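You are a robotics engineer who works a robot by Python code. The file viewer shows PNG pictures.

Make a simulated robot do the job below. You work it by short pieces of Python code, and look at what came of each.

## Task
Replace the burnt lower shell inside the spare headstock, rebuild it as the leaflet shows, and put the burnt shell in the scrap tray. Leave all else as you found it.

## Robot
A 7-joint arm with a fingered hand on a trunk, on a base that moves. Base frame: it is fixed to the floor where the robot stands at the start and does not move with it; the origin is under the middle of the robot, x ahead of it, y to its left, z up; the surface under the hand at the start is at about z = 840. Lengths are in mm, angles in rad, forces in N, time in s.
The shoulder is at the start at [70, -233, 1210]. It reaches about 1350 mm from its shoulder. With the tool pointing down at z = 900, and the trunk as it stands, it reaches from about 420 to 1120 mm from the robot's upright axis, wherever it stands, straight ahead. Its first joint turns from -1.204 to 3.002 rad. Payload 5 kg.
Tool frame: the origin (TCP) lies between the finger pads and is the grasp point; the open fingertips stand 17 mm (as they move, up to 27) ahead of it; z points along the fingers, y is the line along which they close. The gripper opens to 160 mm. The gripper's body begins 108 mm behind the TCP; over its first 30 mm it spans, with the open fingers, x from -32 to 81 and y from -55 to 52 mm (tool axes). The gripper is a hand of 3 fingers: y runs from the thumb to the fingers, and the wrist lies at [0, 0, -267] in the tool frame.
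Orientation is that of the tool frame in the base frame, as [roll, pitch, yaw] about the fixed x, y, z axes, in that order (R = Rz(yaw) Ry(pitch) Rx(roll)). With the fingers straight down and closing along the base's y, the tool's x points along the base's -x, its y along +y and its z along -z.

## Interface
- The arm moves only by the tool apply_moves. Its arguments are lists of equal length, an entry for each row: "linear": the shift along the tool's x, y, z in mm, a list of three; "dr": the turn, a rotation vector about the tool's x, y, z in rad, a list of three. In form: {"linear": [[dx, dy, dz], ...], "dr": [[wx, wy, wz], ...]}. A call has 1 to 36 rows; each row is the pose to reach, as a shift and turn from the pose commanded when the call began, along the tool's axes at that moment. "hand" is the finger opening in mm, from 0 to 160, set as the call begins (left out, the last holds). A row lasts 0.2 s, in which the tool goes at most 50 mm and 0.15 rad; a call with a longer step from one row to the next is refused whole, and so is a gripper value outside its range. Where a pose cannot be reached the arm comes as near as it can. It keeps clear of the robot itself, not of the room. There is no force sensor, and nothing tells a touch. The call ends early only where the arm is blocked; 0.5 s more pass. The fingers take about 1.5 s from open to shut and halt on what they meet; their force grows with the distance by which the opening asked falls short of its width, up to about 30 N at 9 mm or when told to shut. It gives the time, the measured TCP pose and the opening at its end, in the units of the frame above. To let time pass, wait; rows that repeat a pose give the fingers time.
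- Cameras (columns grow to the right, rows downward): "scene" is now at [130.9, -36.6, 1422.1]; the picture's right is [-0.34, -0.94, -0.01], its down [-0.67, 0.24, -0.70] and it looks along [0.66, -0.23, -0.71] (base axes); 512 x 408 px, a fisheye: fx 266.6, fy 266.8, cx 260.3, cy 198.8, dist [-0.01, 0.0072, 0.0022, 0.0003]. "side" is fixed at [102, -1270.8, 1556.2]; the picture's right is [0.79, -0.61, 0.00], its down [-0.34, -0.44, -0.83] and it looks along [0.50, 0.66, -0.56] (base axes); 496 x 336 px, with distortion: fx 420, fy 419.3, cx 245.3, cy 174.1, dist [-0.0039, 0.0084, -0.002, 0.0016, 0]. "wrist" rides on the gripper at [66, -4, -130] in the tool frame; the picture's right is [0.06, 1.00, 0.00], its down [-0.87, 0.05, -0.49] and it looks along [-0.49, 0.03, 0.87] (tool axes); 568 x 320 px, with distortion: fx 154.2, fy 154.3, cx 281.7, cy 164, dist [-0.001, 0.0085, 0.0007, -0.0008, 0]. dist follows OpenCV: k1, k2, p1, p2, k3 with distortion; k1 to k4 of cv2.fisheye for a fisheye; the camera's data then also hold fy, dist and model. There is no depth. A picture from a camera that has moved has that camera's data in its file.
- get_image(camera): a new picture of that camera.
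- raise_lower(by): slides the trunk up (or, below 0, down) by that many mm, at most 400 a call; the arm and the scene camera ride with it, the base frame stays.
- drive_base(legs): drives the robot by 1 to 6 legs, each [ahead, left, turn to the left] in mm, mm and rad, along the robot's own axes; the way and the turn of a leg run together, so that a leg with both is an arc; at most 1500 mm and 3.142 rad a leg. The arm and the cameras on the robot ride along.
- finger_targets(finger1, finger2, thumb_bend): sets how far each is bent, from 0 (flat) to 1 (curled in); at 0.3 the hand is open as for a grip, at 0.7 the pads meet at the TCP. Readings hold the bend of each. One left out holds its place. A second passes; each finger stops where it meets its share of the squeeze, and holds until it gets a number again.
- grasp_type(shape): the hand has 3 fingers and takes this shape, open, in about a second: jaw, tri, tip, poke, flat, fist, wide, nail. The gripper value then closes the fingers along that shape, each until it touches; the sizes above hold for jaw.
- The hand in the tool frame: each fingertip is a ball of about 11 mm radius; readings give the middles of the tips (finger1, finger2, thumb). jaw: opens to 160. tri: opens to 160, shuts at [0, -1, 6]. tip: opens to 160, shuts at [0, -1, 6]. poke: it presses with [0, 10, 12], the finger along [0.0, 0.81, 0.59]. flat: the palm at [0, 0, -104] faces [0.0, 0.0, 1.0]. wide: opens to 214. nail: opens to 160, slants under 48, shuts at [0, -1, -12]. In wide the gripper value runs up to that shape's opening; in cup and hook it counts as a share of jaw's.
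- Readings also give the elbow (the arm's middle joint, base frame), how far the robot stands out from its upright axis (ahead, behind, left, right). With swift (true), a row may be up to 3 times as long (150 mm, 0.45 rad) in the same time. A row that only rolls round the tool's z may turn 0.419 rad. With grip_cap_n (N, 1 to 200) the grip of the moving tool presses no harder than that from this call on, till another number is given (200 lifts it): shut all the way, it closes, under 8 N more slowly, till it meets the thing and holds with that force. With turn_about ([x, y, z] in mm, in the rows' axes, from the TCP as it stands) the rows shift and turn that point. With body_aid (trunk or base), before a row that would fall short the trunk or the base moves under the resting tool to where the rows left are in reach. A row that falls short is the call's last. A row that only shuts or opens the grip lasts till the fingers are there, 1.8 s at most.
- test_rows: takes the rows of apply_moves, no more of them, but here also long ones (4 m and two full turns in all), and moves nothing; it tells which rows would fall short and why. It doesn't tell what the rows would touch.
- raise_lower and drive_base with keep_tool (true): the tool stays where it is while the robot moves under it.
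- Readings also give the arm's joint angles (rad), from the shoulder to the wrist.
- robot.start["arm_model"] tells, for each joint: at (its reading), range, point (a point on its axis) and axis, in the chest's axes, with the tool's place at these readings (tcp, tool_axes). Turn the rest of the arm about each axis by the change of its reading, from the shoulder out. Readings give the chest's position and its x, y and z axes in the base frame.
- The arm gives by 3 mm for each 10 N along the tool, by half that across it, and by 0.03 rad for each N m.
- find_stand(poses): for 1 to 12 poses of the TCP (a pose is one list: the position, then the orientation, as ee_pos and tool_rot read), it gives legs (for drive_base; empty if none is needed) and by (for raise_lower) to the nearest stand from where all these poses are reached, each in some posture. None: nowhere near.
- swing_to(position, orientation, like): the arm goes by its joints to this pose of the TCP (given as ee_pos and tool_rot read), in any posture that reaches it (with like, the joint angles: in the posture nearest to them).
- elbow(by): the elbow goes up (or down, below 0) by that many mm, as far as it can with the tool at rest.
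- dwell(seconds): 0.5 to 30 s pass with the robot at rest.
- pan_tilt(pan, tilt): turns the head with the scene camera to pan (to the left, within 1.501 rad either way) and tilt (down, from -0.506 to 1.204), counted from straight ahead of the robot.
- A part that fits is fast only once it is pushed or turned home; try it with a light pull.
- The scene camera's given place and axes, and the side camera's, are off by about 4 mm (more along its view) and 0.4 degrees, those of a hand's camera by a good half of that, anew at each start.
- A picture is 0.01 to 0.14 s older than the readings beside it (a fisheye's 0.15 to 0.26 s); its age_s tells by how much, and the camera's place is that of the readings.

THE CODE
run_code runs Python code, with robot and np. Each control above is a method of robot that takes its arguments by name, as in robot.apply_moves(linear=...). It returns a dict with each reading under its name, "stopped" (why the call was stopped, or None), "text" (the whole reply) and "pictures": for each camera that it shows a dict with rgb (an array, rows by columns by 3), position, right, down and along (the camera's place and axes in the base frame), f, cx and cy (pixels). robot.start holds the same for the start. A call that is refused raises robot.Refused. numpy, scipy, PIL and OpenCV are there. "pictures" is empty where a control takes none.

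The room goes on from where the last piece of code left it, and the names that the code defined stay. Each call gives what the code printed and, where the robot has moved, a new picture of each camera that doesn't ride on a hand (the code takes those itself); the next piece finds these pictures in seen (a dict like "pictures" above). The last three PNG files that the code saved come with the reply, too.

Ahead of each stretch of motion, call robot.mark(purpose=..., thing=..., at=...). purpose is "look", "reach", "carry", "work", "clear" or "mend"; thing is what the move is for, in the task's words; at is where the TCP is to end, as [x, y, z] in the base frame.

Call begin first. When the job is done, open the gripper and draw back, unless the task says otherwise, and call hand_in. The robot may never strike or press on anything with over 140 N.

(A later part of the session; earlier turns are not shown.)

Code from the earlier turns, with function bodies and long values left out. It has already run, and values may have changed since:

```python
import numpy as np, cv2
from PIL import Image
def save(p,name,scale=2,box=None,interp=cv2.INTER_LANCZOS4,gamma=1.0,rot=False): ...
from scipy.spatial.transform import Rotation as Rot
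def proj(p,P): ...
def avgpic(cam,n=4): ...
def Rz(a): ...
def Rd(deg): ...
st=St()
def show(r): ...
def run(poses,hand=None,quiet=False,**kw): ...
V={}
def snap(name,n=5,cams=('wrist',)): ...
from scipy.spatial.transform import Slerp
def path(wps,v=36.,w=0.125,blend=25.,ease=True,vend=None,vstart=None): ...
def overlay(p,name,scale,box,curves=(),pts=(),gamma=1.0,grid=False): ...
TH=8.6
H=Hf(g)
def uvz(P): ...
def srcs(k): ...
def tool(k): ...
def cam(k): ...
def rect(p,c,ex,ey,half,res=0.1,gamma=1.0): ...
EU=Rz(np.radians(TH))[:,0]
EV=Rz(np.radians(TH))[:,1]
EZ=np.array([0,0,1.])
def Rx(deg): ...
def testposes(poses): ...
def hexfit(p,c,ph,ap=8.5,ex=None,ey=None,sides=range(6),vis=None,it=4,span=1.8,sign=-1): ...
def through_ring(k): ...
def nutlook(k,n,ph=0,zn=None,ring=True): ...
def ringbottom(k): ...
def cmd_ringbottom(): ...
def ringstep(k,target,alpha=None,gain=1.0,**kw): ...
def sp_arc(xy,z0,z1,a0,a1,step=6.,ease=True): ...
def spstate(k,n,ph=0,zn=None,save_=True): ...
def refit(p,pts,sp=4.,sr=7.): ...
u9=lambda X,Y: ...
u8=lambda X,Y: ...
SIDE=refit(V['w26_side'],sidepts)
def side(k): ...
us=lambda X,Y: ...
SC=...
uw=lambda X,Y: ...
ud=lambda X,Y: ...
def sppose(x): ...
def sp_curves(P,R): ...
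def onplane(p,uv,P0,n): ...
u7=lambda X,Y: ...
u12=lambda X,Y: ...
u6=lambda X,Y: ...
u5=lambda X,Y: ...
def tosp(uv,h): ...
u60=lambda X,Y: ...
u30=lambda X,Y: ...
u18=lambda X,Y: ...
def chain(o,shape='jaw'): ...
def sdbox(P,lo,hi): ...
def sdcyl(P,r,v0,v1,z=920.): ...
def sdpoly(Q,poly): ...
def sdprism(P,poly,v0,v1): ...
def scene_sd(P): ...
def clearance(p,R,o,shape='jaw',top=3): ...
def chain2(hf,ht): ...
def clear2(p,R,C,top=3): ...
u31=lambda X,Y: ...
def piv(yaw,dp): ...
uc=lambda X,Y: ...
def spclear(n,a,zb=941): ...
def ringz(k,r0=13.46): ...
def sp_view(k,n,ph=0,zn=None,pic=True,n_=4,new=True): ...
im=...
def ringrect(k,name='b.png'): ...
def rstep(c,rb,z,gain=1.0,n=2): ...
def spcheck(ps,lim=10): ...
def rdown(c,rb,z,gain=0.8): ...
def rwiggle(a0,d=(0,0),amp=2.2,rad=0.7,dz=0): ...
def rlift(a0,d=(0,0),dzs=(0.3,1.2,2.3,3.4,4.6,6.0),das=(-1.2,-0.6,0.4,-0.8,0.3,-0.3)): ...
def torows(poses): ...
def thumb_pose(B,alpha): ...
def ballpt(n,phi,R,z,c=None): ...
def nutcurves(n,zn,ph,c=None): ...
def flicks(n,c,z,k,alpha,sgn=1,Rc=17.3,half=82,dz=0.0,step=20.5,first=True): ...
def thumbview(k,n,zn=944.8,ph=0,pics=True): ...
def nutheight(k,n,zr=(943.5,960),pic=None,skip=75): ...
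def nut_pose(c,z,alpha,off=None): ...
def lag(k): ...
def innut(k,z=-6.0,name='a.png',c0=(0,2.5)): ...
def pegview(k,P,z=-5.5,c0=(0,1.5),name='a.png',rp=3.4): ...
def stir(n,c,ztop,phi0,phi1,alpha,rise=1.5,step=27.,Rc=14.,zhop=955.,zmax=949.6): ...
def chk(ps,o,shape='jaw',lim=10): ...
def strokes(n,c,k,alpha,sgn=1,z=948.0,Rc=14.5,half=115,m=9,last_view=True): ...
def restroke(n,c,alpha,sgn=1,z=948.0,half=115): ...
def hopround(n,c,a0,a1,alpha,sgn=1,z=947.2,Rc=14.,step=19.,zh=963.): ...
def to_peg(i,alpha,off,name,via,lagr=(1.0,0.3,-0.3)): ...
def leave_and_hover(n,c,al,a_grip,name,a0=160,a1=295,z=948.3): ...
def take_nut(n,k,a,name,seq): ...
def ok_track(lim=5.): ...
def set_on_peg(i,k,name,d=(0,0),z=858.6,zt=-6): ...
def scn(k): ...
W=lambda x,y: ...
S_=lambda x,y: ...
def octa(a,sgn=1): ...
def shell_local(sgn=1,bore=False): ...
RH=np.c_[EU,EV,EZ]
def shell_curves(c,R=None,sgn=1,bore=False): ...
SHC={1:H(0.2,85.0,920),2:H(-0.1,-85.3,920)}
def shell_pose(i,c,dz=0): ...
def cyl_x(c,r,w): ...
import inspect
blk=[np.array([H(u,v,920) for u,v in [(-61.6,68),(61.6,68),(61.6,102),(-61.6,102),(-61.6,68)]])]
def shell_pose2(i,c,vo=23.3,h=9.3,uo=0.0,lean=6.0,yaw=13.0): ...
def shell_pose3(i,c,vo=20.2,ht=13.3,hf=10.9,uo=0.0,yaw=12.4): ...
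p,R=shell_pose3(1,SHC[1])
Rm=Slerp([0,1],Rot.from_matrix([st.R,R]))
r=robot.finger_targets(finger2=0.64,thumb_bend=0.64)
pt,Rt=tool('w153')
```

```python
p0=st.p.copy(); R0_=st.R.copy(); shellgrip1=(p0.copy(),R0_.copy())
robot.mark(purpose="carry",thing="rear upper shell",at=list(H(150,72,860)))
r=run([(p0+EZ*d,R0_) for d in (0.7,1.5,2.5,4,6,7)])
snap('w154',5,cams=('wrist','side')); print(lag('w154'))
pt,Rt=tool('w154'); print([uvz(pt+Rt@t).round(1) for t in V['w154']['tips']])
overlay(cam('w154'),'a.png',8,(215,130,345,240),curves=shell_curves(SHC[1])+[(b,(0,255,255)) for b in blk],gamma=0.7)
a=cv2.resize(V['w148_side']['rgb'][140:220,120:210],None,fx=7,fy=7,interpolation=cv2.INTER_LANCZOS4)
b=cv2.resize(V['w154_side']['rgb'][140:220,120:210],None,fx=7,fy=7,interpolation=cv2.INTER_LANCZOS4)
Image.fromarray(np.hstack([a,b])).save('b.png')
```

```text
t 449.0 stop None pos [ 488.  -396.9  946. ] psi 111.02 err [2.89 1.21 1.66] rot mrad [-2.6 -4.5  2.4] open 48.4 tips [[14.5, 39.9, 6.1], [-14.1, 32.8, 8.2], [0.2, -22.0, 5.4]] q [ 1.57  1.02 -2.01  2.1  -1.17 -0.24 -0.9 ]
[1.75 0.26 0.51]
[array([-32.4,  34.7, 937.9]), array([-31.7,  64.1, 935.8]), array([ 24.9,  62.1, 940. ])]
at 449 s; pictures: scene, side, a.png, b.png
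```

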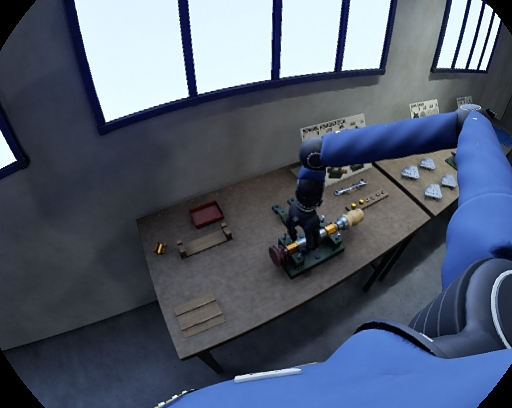

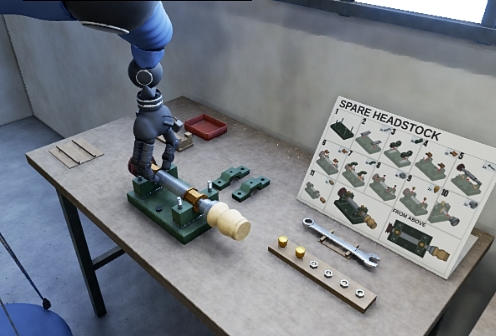

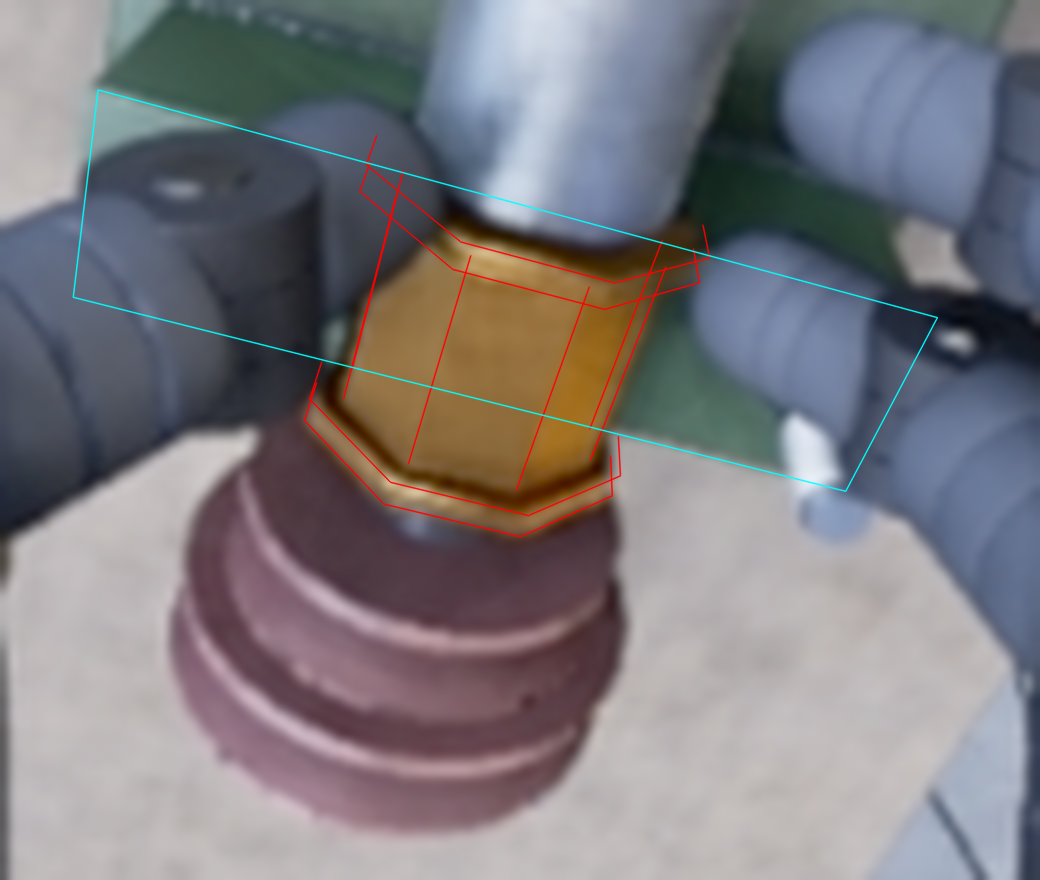

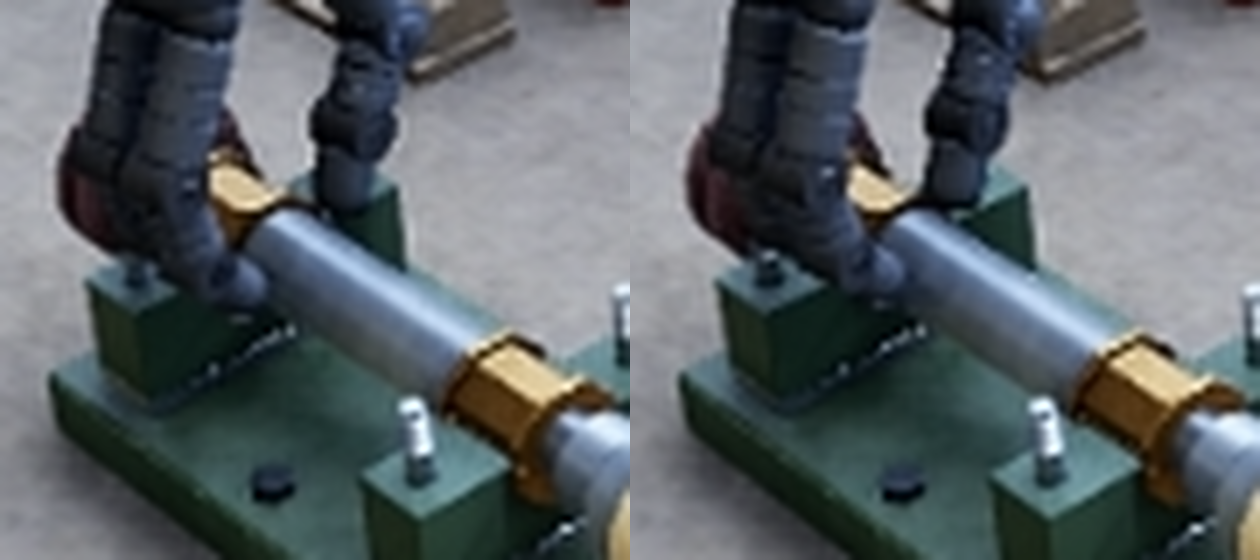

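```python
def octd(u,z,a):
    P=np.array(octa(a,1)); q=np.array([u,z]); best=1e9
    for A,B in zip(P[:-1],P[1:]):
        t=np.clip((q-A)@(B-A)/((B-A)@(B-A)),0,1); best=min(best,np.linalg.norm(q-A-t*(B-A)))
    return best
for k in ['w144','w145','w146','w147','w148','w149','w150','w151','w152','w153','w154']:
    if k not in V: continue
    S=srcs(k); pt,Rt=(S[1][0]+S[2][0])/2,tool(k)[1]
    print(k,'cmd',uvz(V[k]['cmd'][0]).round(1),'err',[((s[0]-V[k]['cmd'][0])@RH).round(1) for s in S[1:]])
    for t,nm in zip(V[k]['tips'],('f1','f2','th')):
        b=uvz(pt+Rt@t); 
        print('   ',nm,t,b.round(1),'flange %.1f body %.1f spindle %.1f'%(octd(b[0],b[2]-920,23.7),octd(b[0],b[2]-920,19),np.hypot(b[0],b[2]-920)-20))
seenl=set()
for p,R,r in st.log:
    if r.get('shape')=='nail':
        key=round(r['opening']/2)
        if key not in seenl: seenl.add(key); print(r['t'],r['opening'],r['fingertips'])
```

```text
w144 cmd [  1.2  57.5 938.6] err [array([ 2.7, -2.7,  5.1]), array([ 2.7, -3.5,  5.4])]
    f1 [15.  40.8  7. ] [-33.7  32.6 937.2] flange 12.5 body 17.4 spindle 17.9
    f2 [-14.2  28.4   7.1] [-26.5  63.5 937.1] flange 7.1 body 11.8 spindle 11.6
    th [ -0.2 -18.8   4.1] [ 22.4  57.8 939.6] flange 6.0 body 10.7 spindle 9.7
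w145 cmd [  1.2  58.7 936.3] err [array([ 0.2, -0. ,  3. ]), array([ 0.7, -1.1,  1.6])]
    f1 [14.5 39.9  6.1] [-35.1  36.8 933. ] flange 11.9 body 16.9 spindle 17.5
    f2 [-15.1  39.3   6.2] [-39.7  66.1 933. ] flange 16.3 body 21.4 spindle 21.8
    th [ -0.1 -40.3   5.4] [ 41.3  65.2 932.6] flange 17.8 body 22.8 spindle 23.2
w146 cmd [  1.2  58.7 937.1] err [array([0.1, 0.1, 2.3]), array([ 0.7, -1. ,  0.9])]
    f1 [14.5 39.9  6.1] [-35.2  36.9 933. ] flange 11.9 body 17.0 spindle 17.5
    f2 [-15.2  32.    6.2] [-32.6  67.6 932.9] flange 9.5 body 14.5 spindle 15.1
    th [  0.1 -36.4   4.4] [ 37.4  64.5 933.9] flange 14.3 body 19.4 spindle 19.9
w147 cmd [  1.2  58.7 938.1] err [array([-0.2, -0.2,  1.6]), array([-0.3, -1.4,  1. ])]
    f1 [14.5 39.9  6.1] [-35.8  36.6 933.6] flange 12.7 body 17.7 spindle 18.3
    f2 [-14.9  31.3   5.4] [-32.5  67.1 934.2] flange 9.8 body 14.9 spindle 15.4
    th [  0.1 -33.2   4.8] [ 33.7  63.6 934.4] flange 11.0 body 16.1 spindle 16.6
w148 cmd [  1.2  58.7 938.1] err [array([-0.2, -0.2,  1.6]), array([-0.3, -1.4,  1. ])]
    f1 [14.5 39.9  6.1] [-35.8  36.6 933.5] flange 12.7 body 17.7 spindle 18.3
    f2 [-14.9  31.3   5.4] [-32.4  67.1 934.1] flange 9.8 body 14.8 spindle 15.4
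    th [  0.1 -33.2   4.8] [ 33.7  63.5 934.4] flange 11.0 body 16.1 spindle 16.6
w149 cmd [  1.2  58.7 945.1] err [array([-0.1,  0.1,  0.7]), array([ 0. , -0.6, -0.8])]
    f1 [14.5 39.9  6.1] [-35.6  37.2 939.2] flange 15.2 body 20.1 spindle 20.5
    f2 [-14.9  31.3   5.4] [-32.3  67.6 939.8] flange 13.1 body 17.9 spindle 17.9
    th [  0.4 -31.2   5.1] [ 32.   63.4 939.8] flange 12.9 body 17.6 spindle 17.6
w150 cmd [  1.7  54.4 934.4] err [array([ 0.8, -0.6,  3.6]), array([ 0.4, -0.8,  2.9])]
    f1 [14.5 39.9  6.1] [-33.5  31.  931.2] flange 9.9 body 14.9 spindle 15.4
    f2 [-15.5  38.4   7.5] [-38.4  60.7 929.8] flange 14.7 body 19.5 spindle 19.7
    th [ -0.4 -40.9   4.3] [ 42.2  62.8 933.6] flange 18.9 body 23.9 spindle 24.4
w151 cmd [  1.3  54.7 935.2] err [array([1.4, 0.3, 3.4]), array([ 1.3, -0.7,  2.5])]
    f1 [14.5 39.9  6.1] [-33.4  31.8 934. ] flange 10.6 body 15.7 spindle 16.2
    f2 [-15.2  37.6   6.2] [-37.1  61.2 930.9] flange 13.4 body 18.3 spindle 18.7
    th [  0.5 -38.1   3.9] [ 40.2  61.2 933.9] flange 17.0 body 22.0 spindle 22.5
w152 cmd [  1.4  57.5 937.3] err [array([-1.4,  0.2,  1.3]), array([-0.7, -1.1,  0.5])]
    f1 [14.5 39.9  6.1] [-35.2  34.2 931.5] flange 11.7 body 16.6 spindle 17.1
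    f2 [-15.2  37.6   6.2] [-39.5  63.7 931.4] flange 15.9 body 20.8 spindle 21.1
    th [ -0.5 -39.8   5.1] [ 39.2  66.3 933.8] flange 16.0 body 21.0 spindle 21.6
w153 cmd [  1.4  57.5 937.3] err [array([2.7, 0.3, 1.6]), array([ 1.4, -0.5,  2.7])]
    f1 [14.5 39.9  6.1] [-32.2  34.6 932.6] flange 8.9 body 14.0 spindle 14.5
    f2 [-14.9  36.7   7. ] [-35.4  64.  931.8] flange 11.9 body 16.9 spindle 17.3
    th [ -0.4 -27.2   4.6] [ 30.   63.7 935.4] flange 8.5 body 13.4 spindle 13.8
w154 cmd [  1.4  57.5 944.3] err [array([3. , 0.8, 1.7]), array([ 1.4, -0.8, -0.4])]
    f1 [14.5 39.9  6.1] [-32.   34.7 938. ] flange 11.6 body 16.5 spindle 16.7
    f2 [-14.1  32.8   8.2] [-31.2  64.1 936. ] flange 9.7 body 14.7 spindle 15.1
    th [  0.2 -22.    5.4] [ 25.3  62.1 940.1] flange 8.4 body 13.1 spindle 12.3
83.0 30.9 [[14.9, 26.1, -11.1], [-15.4, 25.4, -11.8], [-0.3, -27.8, -12.7]]
84.6 31.0 [[14.4, 24.5, -12.0], [-15.4, 25.4, -11.8], [0.0, -27.3, -12.8]]
108.0 28.0 [[14.7, 24.2, -11.3], [-15.2, 24.8, -11.9], [0.0, -24.1, -13.7]]
111.7 10.6 [[15.2, 14.0, -12.5], [-15.0, 13.3, -11.3], [-0.5, -19.1, -13.8]]
113.4 8.1 [[14.6, 13.9, -10.8], [-15.0, 13.3, -11.3], [0.0, -18.9, -12.4]]
114.9 6.8 [[14.6, 13.9, -10.8], [-14.9, 14.0, -10.9], [-0.5, -19.2, -12.4]]
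175.2 36.6 [[15.2, 30.8, -11.9], [-15.0, 29.3, -12.2], [-0.6, -30.9, -12.5]]
180.5 159.0 [[14.6, 90.0, 5.9], [-15.1, 90.9, 6.2], [-0.4, -91.7, 4.6]]
187.9 158.4 [[14.6, 90.0, 5.9], [-15.1, 90.9, 6.2], [-0.2, -92.5, 3.8]]
214.8 19.6 [[15.0, 19.3, -13.1], [-14.1, 20.3, -11.9], [0.0, -22.4, -13.4]]
217.7 2.5 [[14.9, 12.4, -10.8], [-15.2, 10.5, -11.2], [0.3, -13.7, -13.6]]
223.7 0.8 [[14.8, 10.5, -11.1], [-14.9, 10.4, -11.3], [0.4, -14.0, -11.7]]
228.3 16.8 [[14.6, 20.0, -10.7], [-14.8, 20.6, -10.9], [-0.2, -20.9, -12.6]]
290.8 4.9 [[14.9, 11.9, -12.0], [-14.7, 10.6, -11.2], [-0.5, -14.3, -13.9]]
303.0 17.5 [[15.2, 18.8, -11.5], [-15.6, 19.5, -12.0], [-0.4, -20.8, -12.5]]
403.0 141.2 [[14.9, 81.6, 5.6], [-15.0, 81.0, 6.5], [-0.3, -83.3, 5.4]]
405.6 117.4 [[14.2, 68.6, 6.5], [-15.0, 68.1, 7.2], [0.0, -72.4, 6.0]]
406.5 117.0 [[14.2, 68.6, 6.5], [-15.0, 68.1, 7.2], [0.0, -72.4, 6.0]]
414.3 139.9 [[14.5, 80.8, 7.6], [-14.5, 81.2, 5.9], [-1.1, -83.5, 4.9]]
at 449 s; pictures: none, as the robot has not moved
```

```python
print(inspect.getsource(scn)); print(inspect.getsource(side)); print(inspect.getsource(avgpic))
snap('w155',24,cams=('scene',))
S=scn(V['w155_scene']) if 'k' not in inspect.signature(scn).parameters else scn('w155_scene')
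save(S,'a.png',9,box=(145,190,250,270),gamma=0.7)
im=rect(S,H(250,350,888),EV*-1,EU,(220,160),res=0.4,gamma=0.7); Image.fromarray(im).save('b.png')
print([k for k in V if 'scene' in k or 'side' in k])
```

```text
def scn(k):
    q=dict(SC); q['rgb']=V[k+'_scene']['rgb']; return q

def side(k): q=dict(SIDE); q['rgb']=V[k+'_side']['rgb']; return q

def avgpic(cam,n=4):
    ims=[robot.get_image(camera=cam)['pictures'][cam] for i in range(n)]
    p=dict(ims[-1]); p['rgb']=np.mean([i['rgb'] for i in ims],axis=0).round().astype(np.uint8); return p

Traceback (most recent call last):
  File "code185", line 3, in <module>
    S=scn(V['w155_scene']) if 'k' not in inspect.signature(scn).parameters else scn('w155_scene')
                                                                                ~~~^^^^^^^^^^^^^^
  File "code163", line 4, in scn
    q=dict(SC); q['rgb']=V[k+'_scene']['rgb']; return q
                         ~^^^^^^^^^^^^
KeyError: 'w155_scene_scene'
at 449 s; pictures: none, as the robot has not moved
```

```python
S=scn('w155')
print(V['w155_scene']['position'],SC['position'])
save(S,'a.png',9,box=(145,190,250,270),gamma=0.7)
im=rect(S,H(250,350,888),EV*-1,EU,(220,160),res=0.4,gamma=0.7); Image.fromarray(im).save('b.png')
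print([k for k in V if 'scene' in k or 'side' in k])
for k in V:
    if V[k]['cam']=='wrist':
        q=uvz(V[k]['ee'])
        if q[0]>120 and q[1]>-120: print(k,q.round(0))
```

```text
[  33.4  -85.8 1701.9] [  28.15  -88.77 1708.2 ]
['w3_side', 'w3_scene', 'w5_side', 'w6_side', 'w7_side', 'w8_side', 'w9_side', 'w11_side', 'w12_side', 'w13_side', 'w15_side', 'w16_side', 'w19_side', 'w20_side', 'w23_side', 'w25_side', 'w26_side', 'w26_scene', 'w27_side', 'w28_side', 'w29_side', 'w29_scene', 'w30_side', 'w30_scene', 'w31_side', 'w33_side', 'w34_side', 'w34_scene', 'w35_side', 'w36_side', 'w37_side', 'w38_side', 'w38_scene', 'w39_side', 'w40_side', 'w41_side', 'w42_side', 'w43_side', 'w44_side', 'w45_side', 'w46_side', 'w47_side', 'w48_side', 'w49_side', 'w50_side', 'w51_side', 'w52_side', 'w53_side', 'w54_side', 'w55_side', 'w56_side', 'w57_side', 'w58_side', 'w58b_side', 'w59_side', 'w60_side', 'w61_side', 'w62_side', 'w63_side', 'w64_side', 'w65_side', 'w66_side', 'w67_side', 'w68_side', 'w69_side', 'w70_side', 'w71_side', 'w72_side', 'w73_side', 'w73b_side', 'w73b_scene', 'w74_side', 'w75_side', 'w76_side', 'w77_side', 'w78_side', 'w79_side', 'w80_side', 'w81_side', 'w82_side', 'w83_side', 'w84_side', 'w85_side', 'w86_side', 'w88_side', 'w89_side', 'w90_side', 'w91_side', 'w92_side', 'w93_side', 'w94_side', 'w95_side', 'w96_side', 'w97_side', 'w98_side', 'w99_side', 'w100_side', 'w101_side', 'w102_side', 'w103_side', 'w104_side', 'w105_side', 'w106_side', 'w108_side', 'w109_side', 'w110_side', 'w111_side', 'w112_side', 'w113_side', 'w114_side', 'w115_side', 'w116_side', 'w118_side', 'w119_side', 'w120_side', 'w121_side', 'w122_side', 'w123_side', 'w124_side', 'w126_side', 'w128_side', 'w129_side', 'w130_side', 'w131_side', 'w132_side', 'w133_side', 'w136_side', 'w136_scene',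 'w137_side', 'w138_side', 'w139_side', 'w141_side', 'w141_scene', 'w142_side', 'w144_side', 'w146_side', 'w147_side', 'w148_scene', 'w148_side', 'w149_side', 'w154_side', 'w155_scene']
w35 [154. -31. 864.]
w36 [154. -31. 864.]
w37 [149.  -8. 853.]
w38 [149.  -8. 853.]
w39 [148.  -7. 840.]
w40 [148.  -7. 840.]
w41 [148.  -7. 849.]
w42 [147.  -8. 854.]
w43 [149.  -7. 856.]
w44 [126.  42. 957.]
w45 [128.  39. 946.]
w46 [128.  41. 948.]
w47 [128.  42. 944.]
w48 [127.  40. 944.]
w49 [127.  41. 944.]
w50 [127.  41. 945.]
w133 [201. -86. 862.]
w134 [199. -86. 859.]
w135 [197. -84. 899.]
w139 [201.  -6. 862.]
w140 [199.  -5. 861.]
w141 [200.  -3. 931.]
at 449 s; pictures: a.png, b.png
```

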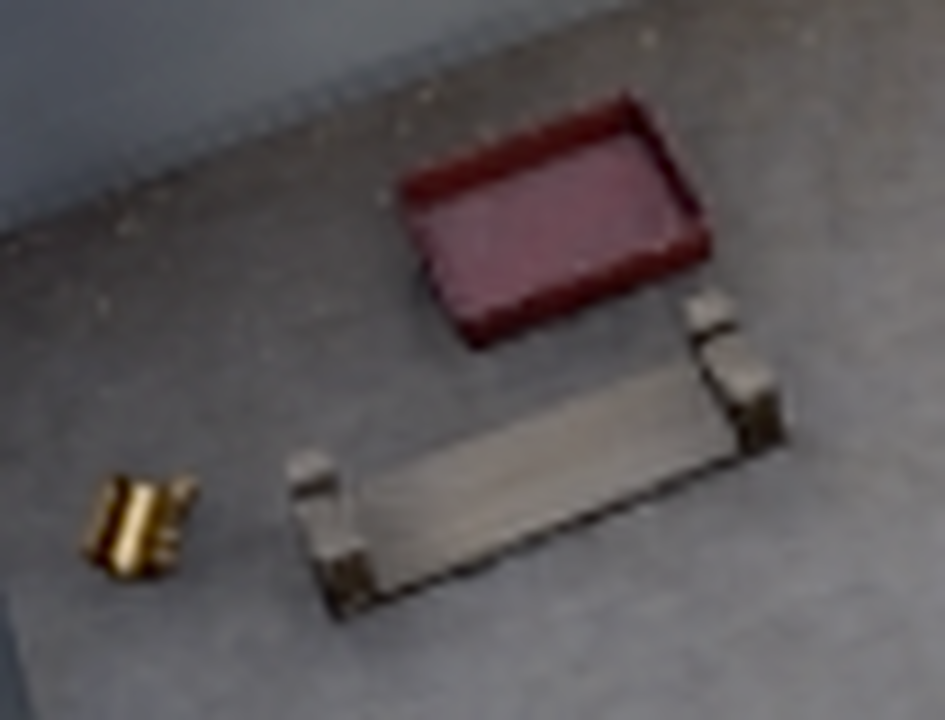

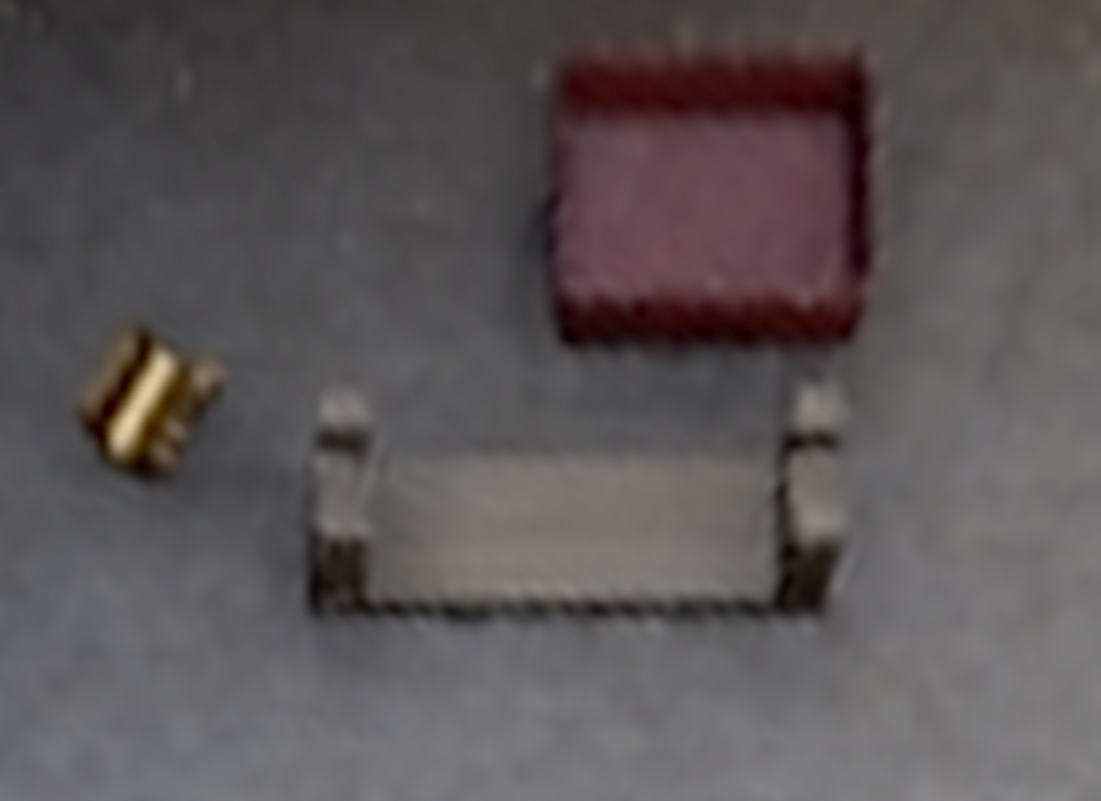

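```python
CR=dict(u=225.,v=337.8,ang=0.,w=29.,n=14.5,top=885.,floor=873.,L=95.,t=10.)
def cradle_curves(C=None):
    C=CR if C is None else C
    c=H(C['u'],C['v'],0); Rm=RH@Rz(np.radians(C['ang'])); cs=[]
    prof=[(-C['w'],840.4),(-C['w'],C['top']),(-C['n'],C['top']),(-C['n'],C['floor']),(C['n'],C['floor']),(C['n'],C['top']),(C['w'],C['top']),(C['w'],840.4)]
    for s in (-1,1):
        for e in (-1,1): cs.append(np.array([c+Rm@np.array([u,s*C['L']+e*C['t'],z]) for u,z in prof]))
        for u,z in prof[1:-1]: cs.append(np.array([c+Rm@np.array([u,s*C['L']+e*C['t'],z]) for e in (-1,1)]))
    return cs
def crop_at(c,P,half,scale,curves,gamma=0.7):
    uv=proj(c,P)[0]; x0=int(uv[0]-half[0]); y0=int(uv[1]-half[1]); Hh,W=c['rgb'].shape[:2]
    x0=min(max(x0,0),W-2*half[0]); y0=min(max(y0,0),Hh-2*half[1]); box=(x0,y0,x0+2*half[0],y0+2*half[1])
    return overlay(c,None,scale,box,curves=curves,gamma=gamma),box
def both(c,P,half,scale,curves,gamma=0.7):
    a,b=crop_at(c,P,half,scale,curves,gamma); a2,_=crop_at(c,P,half,scale,[],gamma); print(b); return np.hstack([a,a2])
Pc=H(225,300,870)
Image.fromarray(np.vstack([both(cam(k),Pc,(40,22),8,cradle_curves()) for k in ('w141','w140','w135')])).save('a.png')
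Image.fromarray(np.vstack([both(side('w141'),H(225,338,870),(32,22),10,cradle_curves()),both(S,H(225,338,870),(32,22),10,cradle_curves())])).save('b.png')
```

```text
(222, 241, 302, 285)
(217, 276, 297, 320)
(219, 275, 299, 319)
(134, 108, 198, 152)
(171, 217, 235, 261)
at 449 s; pictures: a.png, b.png
```

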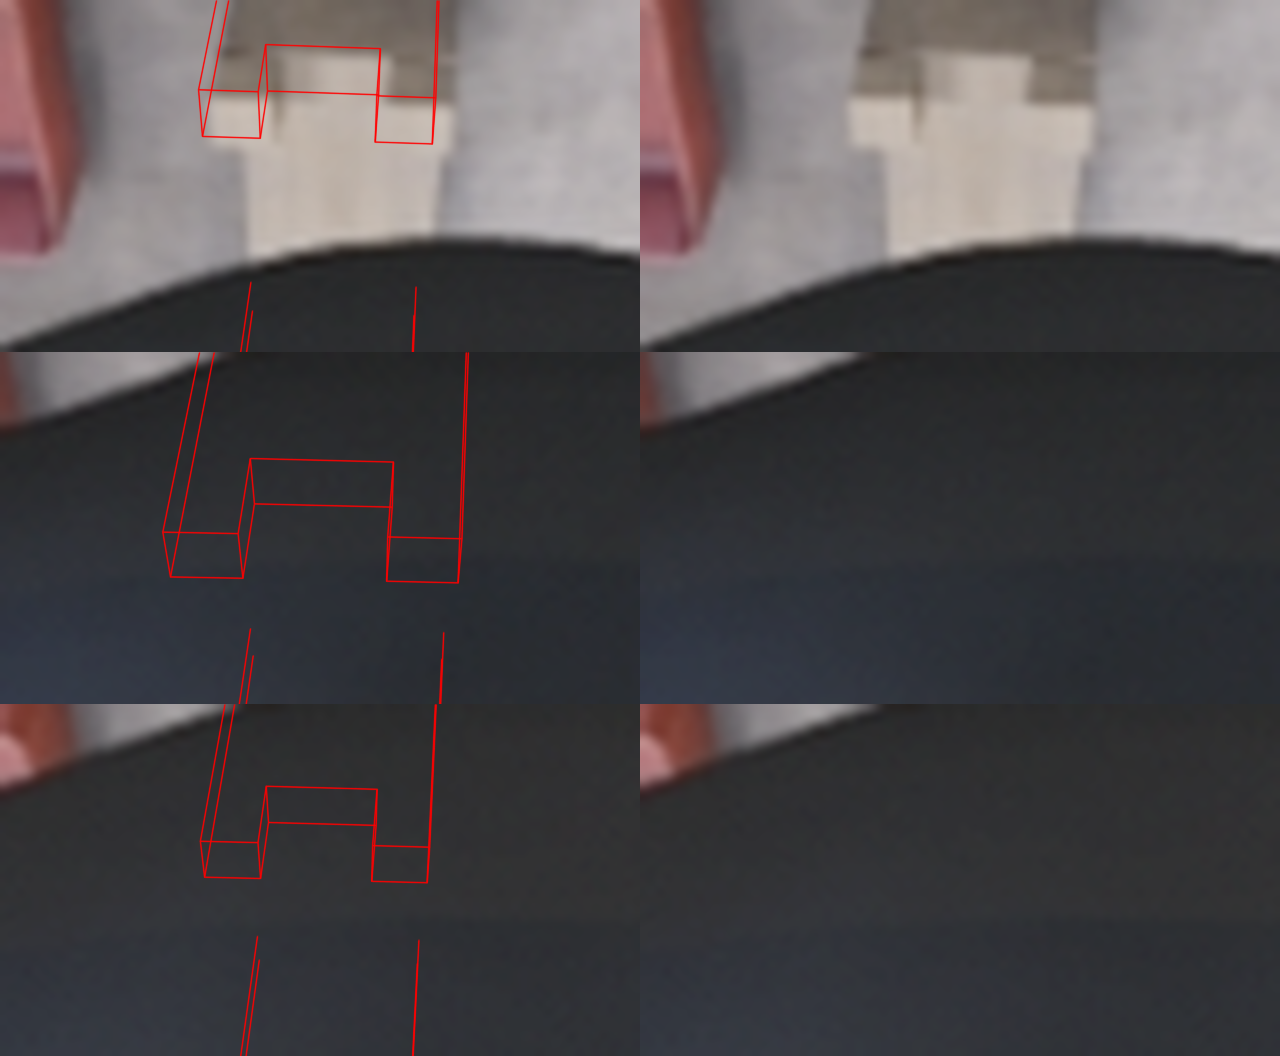

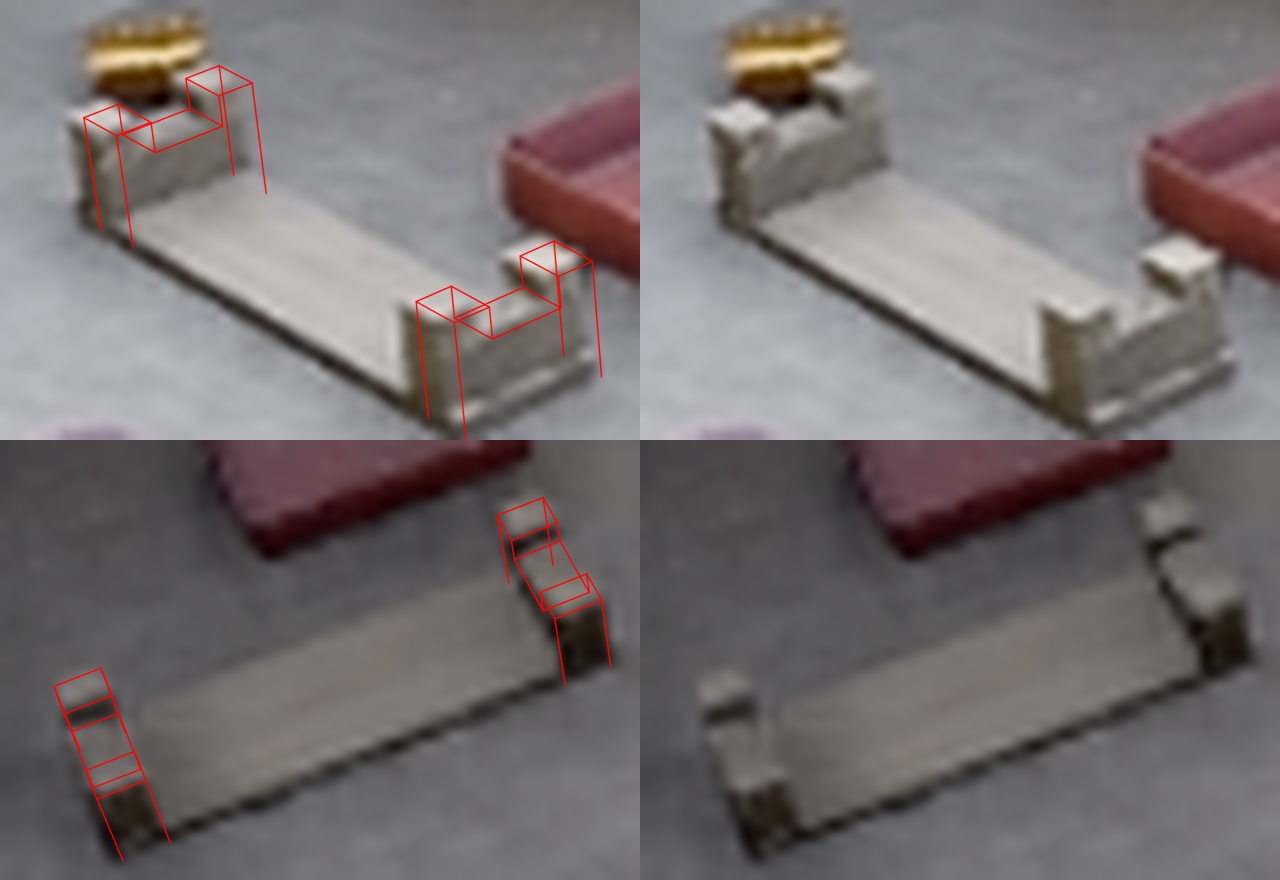

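```python
CR.update(u=221.3,v=339.5,w=30,n=14)
pg=H(0.3,-5,914.0); Rg=Rd(TH+90)
robot.mark(purpose="reach",thing="spindle",at=list(pg))
p0=st.p.copy()
ps=path([(p0+EZ*3-EV*8,st.R),(H(0.3,10,948),Rg),(H(0.3,-5,935),Rg),(pg,Rg)],v=22,blend=12,vstart=[0.08,0.3,0.7])
r=run(ps,hand=62,grip_cap_n=200)
snap('w156',5,cams=('wrist','side')); print(lag('w156'), r['shape'])
def spindle_curves(c,R=None):
    R=RH if R is None else R; cs=[]
    prof=[(-63,20),(63,20)]
    t=np.linspace(0,np.pi,19)
    for v,rr in [(-63,20),(63,20),(119,38),(-121,19)]: cs.append(np.asarray(c)+np.c_[rr*np.cos(t),0*t+v,rr*np.sin(t)]@R.T)
    for s in (-1,1): cs.append(np.asarray(c)+np.array([(s*20,-63,0),(s*20,63,0)])@R.T)
    return cs
SPC=H(0.3,0,920)
overlay(cam('w156'),'a.png',4,(170,0,400,290),curves=shell_curves(SHC[1])+shell_curves(SHC[2])+[(c,(0,255,255)) for c in spindle_curves(SPC)],gamma=0.8)
```

```text
t 450.9 stop None pos [ 492.9 -460.4  915.2] psi 98.58 err [-0.29 -0.3   1.2 ] rot mrad [3.7 2.2 1.8] open 62.5 tips [[14.5, 42.1, 6.1], [-15.0, 41.1, 7.0], [0.0, -43.2, 5.5]] q [ 1.54  1.08 -2.04  2.01 -1.13 -0.21 -0.84]
[-0.4  -0.22  0.45] jaw
at 451 s; pictures: scene, side, a.png
```

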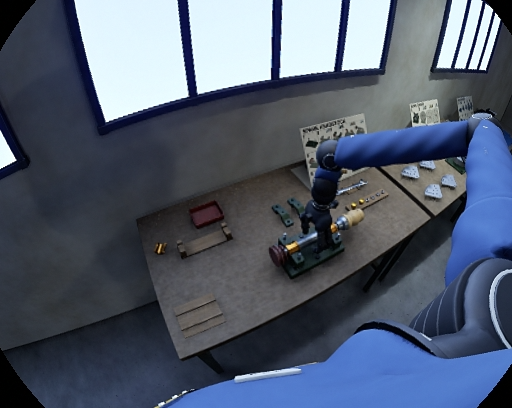

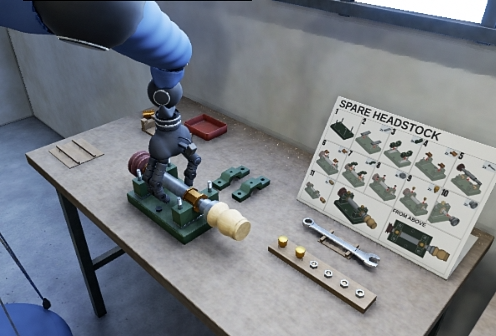

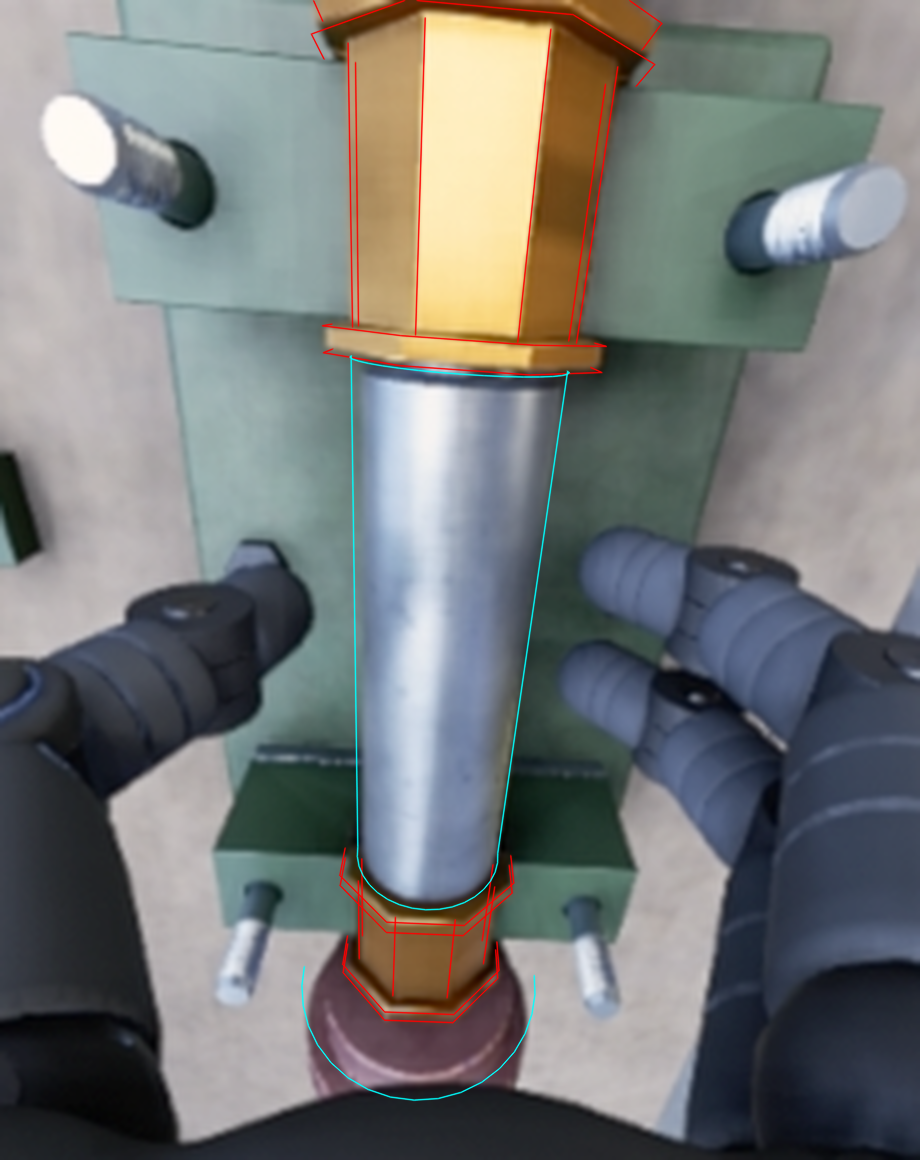

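```python
spindlegrip=(st.p.copy(),st.R.copy())
r=run([(st.p,st.R)],hand=0)
snap('w157',4,cams=('wrist','side')); print(lag('w157'))
robot.mark(purpose="carry",thing="spindle",at=list(H(221.3,334.5,880)))
p0=st.p.copy()
r=run([(p0+EZ*d,st.R) for d in (1,2.5,4.5,6.5,8,9)])
snap('w158',5,cams=('wrist','side')); print(lag('w158'))
A=[overlay(cam(k),None,3,(170,0,400,290),curves=shell_curves(SHC[1])+shell_curves(SHC[2]),gamma=0.8) for k in ('w157','w158')]
Image.fromarray(np.hstack(A)).save('a.png')
Image.fromarray(np.hstack([cv2.resize(V[k+'_side']['rgb'][140:260,115:265],None,fx=5,fy=5,interpolation=cv2.INTER_LANCZOS4) for k in ('w157','w158')])).save('b.png')
```

```text
t 453.4 stop None pos [ 493.4 -458.7  913.1] psi 98.70 err [ 0.21  1.4  -0.9 ] rot mrad [ 4.2 -1.   3.8] open 29.2 tips [[15.4, 24.5, 4.7], [-15.3, 23.1, 6.3], [0.2, -25.1, 4.1]] q [ 1.54  1.08 -2.04  2.01 -1.12 -0.22 -0.84]
[ 0.46  0.63 -0.24]
t 455.1 stop None pos [ 492.8 -461.   916.9] psi 98.47 err [-0.39 -0.9  -6.1 ] rot mrad [-0.2  1.6 -0.2] open 28.4 tips [[14.9, 23.8, 5.6], [-15.3, 23.1, 6.3], [0.2, -25.1, 4.1]] q [ 1.55  1.09 -2.03  2.02 -1.14 -0.22 -0.83]
[-0.84 -0.63 -4.62]
at 455 s; pictures: scene, side, a.png, b.png
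```

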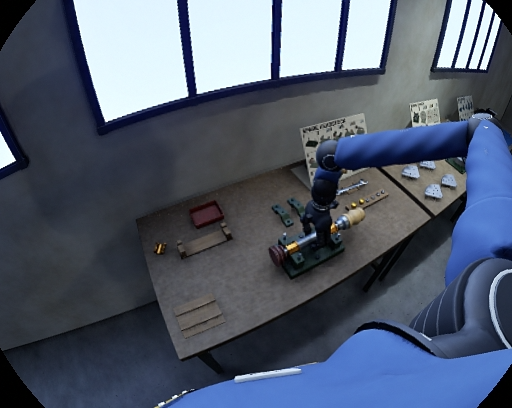

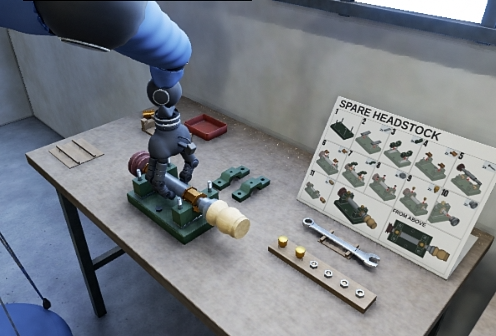

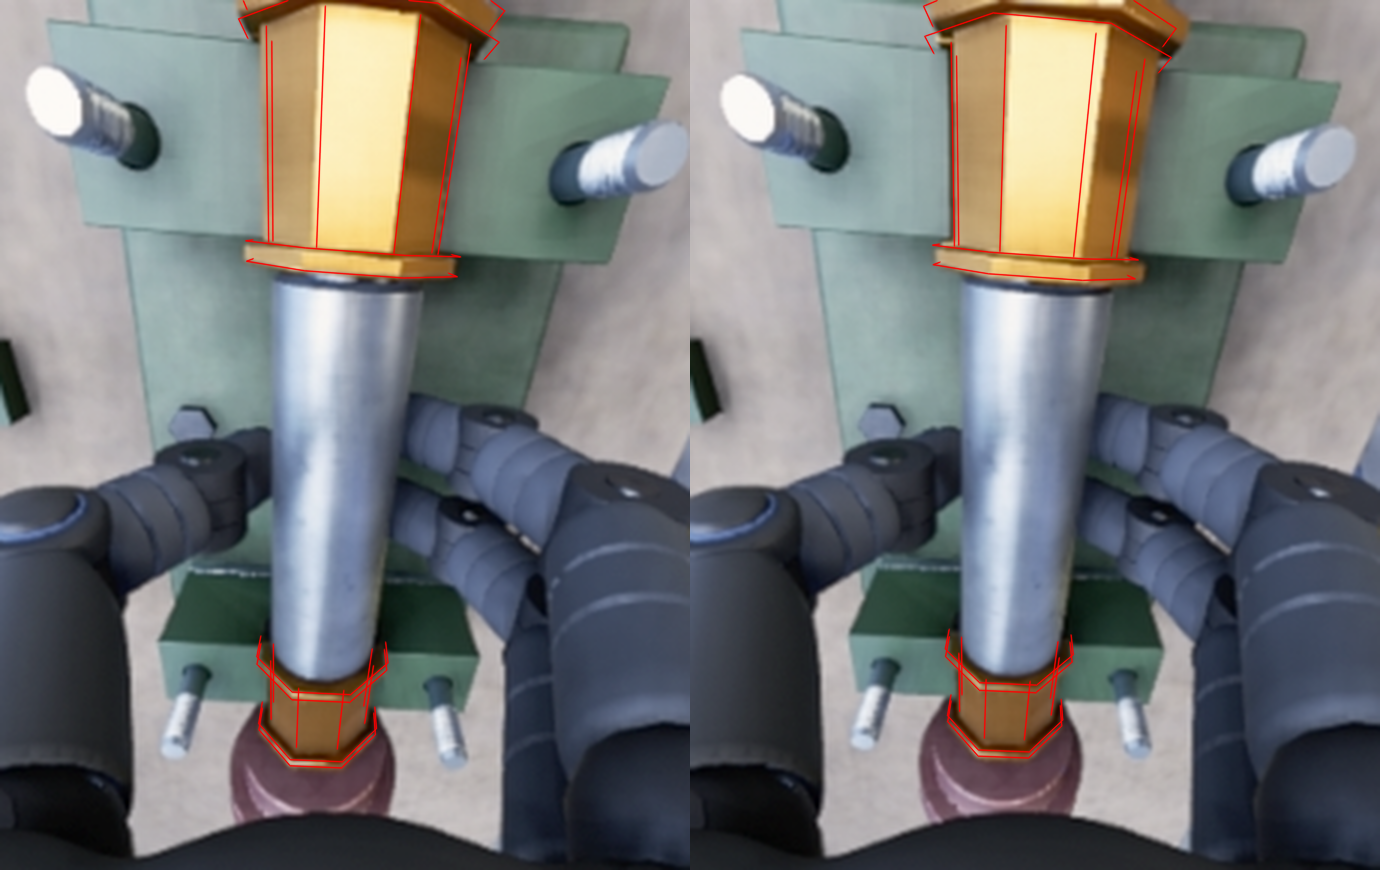

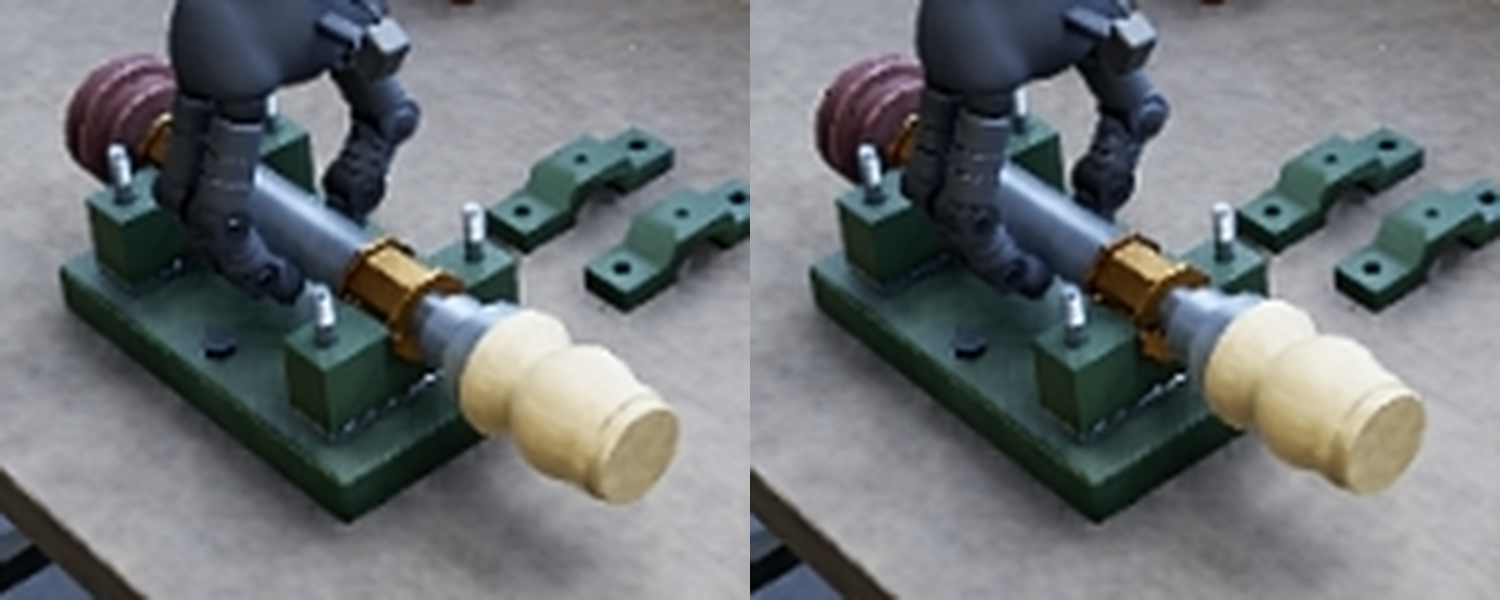

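```python
p0=st.p.copy()
r=run([(p0+EZ*d,st.R) for d in (1,2.5,4,5)])
snap('w159',5,cams=('wrist','side')); print(lag('w159'))
A=[overlay(cam(k),None,3,(170,0,400,290),curves=shell_curves(SHC[1])+shell_curves(SHC[2]),gamma=0.8) for k in ('w158','w159')]
Image.fromarray(np.hstack(A)).save('a.png')
Image.fromarray(np.hstack([cv2.resize(V[k+'_side']['rgb'][140:260,115:265],None,fx=5,fy=5,interpolation=cv2.INTER_LANCZOS4) for k in ('w157','w159')])).save('b.png')
def shift(a,b,box):
    x0,y0,x1,y1=box
    ga=cv2.cvtColor(a['rgb'],cv2.COLOR_RGB2GRAY).astype(np.float32); gb=cv2.cvtColor(b['rgb'],cv2.COLOR_RGB2GRAY).astype(np.float32)
    M=np.array([[1,0,x0],[0,1,y0]],np.float32)
    cc,M=cv2.findTransformECC(ga[y0:y1,x0:x1],gb,M,cv2.MOTION_TRANSLATION,(3,100,1e-5),None,3)
    return np.array([M[0,2]-x0,M[1,2]-y0]).round(2),round(cc,3)
for nm,box,v in (('pulley',(126,149,147,168),140),('wood',(222,207,253,243),-240)):
    d=proj(SIDE,H(0,v,921))[0]-proj(SIDE,H(0,v,920))[0]
    for k in ('w158','w159'):
        s,cc=shift(V['w157_side'],V[k+'_side'],box); print(nm,k,s,cc,'dz',round(s@d/(d@d),1))
```

```text
t 456.8 stop None pos [ 493.2 -460.6  927.8] psi 98.53 err [ 0.01 -0.5  -0.2 ] rot mrad [-2.1  0.3  0.8] open 27.9 tips [[14.8, 23.1, 4.7], [-15.2, 23.8, 6.9], [0.2, -25.1, 4.1]] q [ 1.56  1.09 -2.02  2.03 -1.16 -0.21 -0.82]
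[-0.17 -0.03 -0.45]
pulley w158 [0.02 0.05] 0.997 dz -0.2
pulley w159 [-0.53 -1.38] 0.986 dz 4.8
wood w158 [-0.97 -2.25] 0.991 dz 6.8
Traceback (most recent call last):
  File "code190", line 16, in <module>
    s,cc=shift(V['w157_side'],V[k+'_side'],box); print(nm,k,s,cc,'dz',round(s@d/(d@d),1))
         ~~~~~^^^^^^^^^^^^^^^^^^^^^^^^^^^^^^^^^
  File "code190", line 11, in shift
    cc,M=cv2.findTransformECC(ga[y0:y1,x0:x1],gb,M,cv2.MOTION_TRANSLATION,(3,100,1e-5),None,3)
         ~~~~~~~~~~~~~~~~~~~~^^^^^^^^^^^^^^^^^^^^^^^^^^^^^^^^^^^^^^^^^^^^^^^^^^^^^^^^^^^^^^^^^
cv2.error: OpenCV(4.12.0) /io/opencv/modules/video/src/ecc.cpp:589: error: (-7:Iterations do not converge) The algorithm stopped before its convergence. The correlation is going to be minimized. Images may be uncorrelated or non-overlapped in function 'findTransformECC'
at 457 s; pictures: scene, side, a.png, b.png
```

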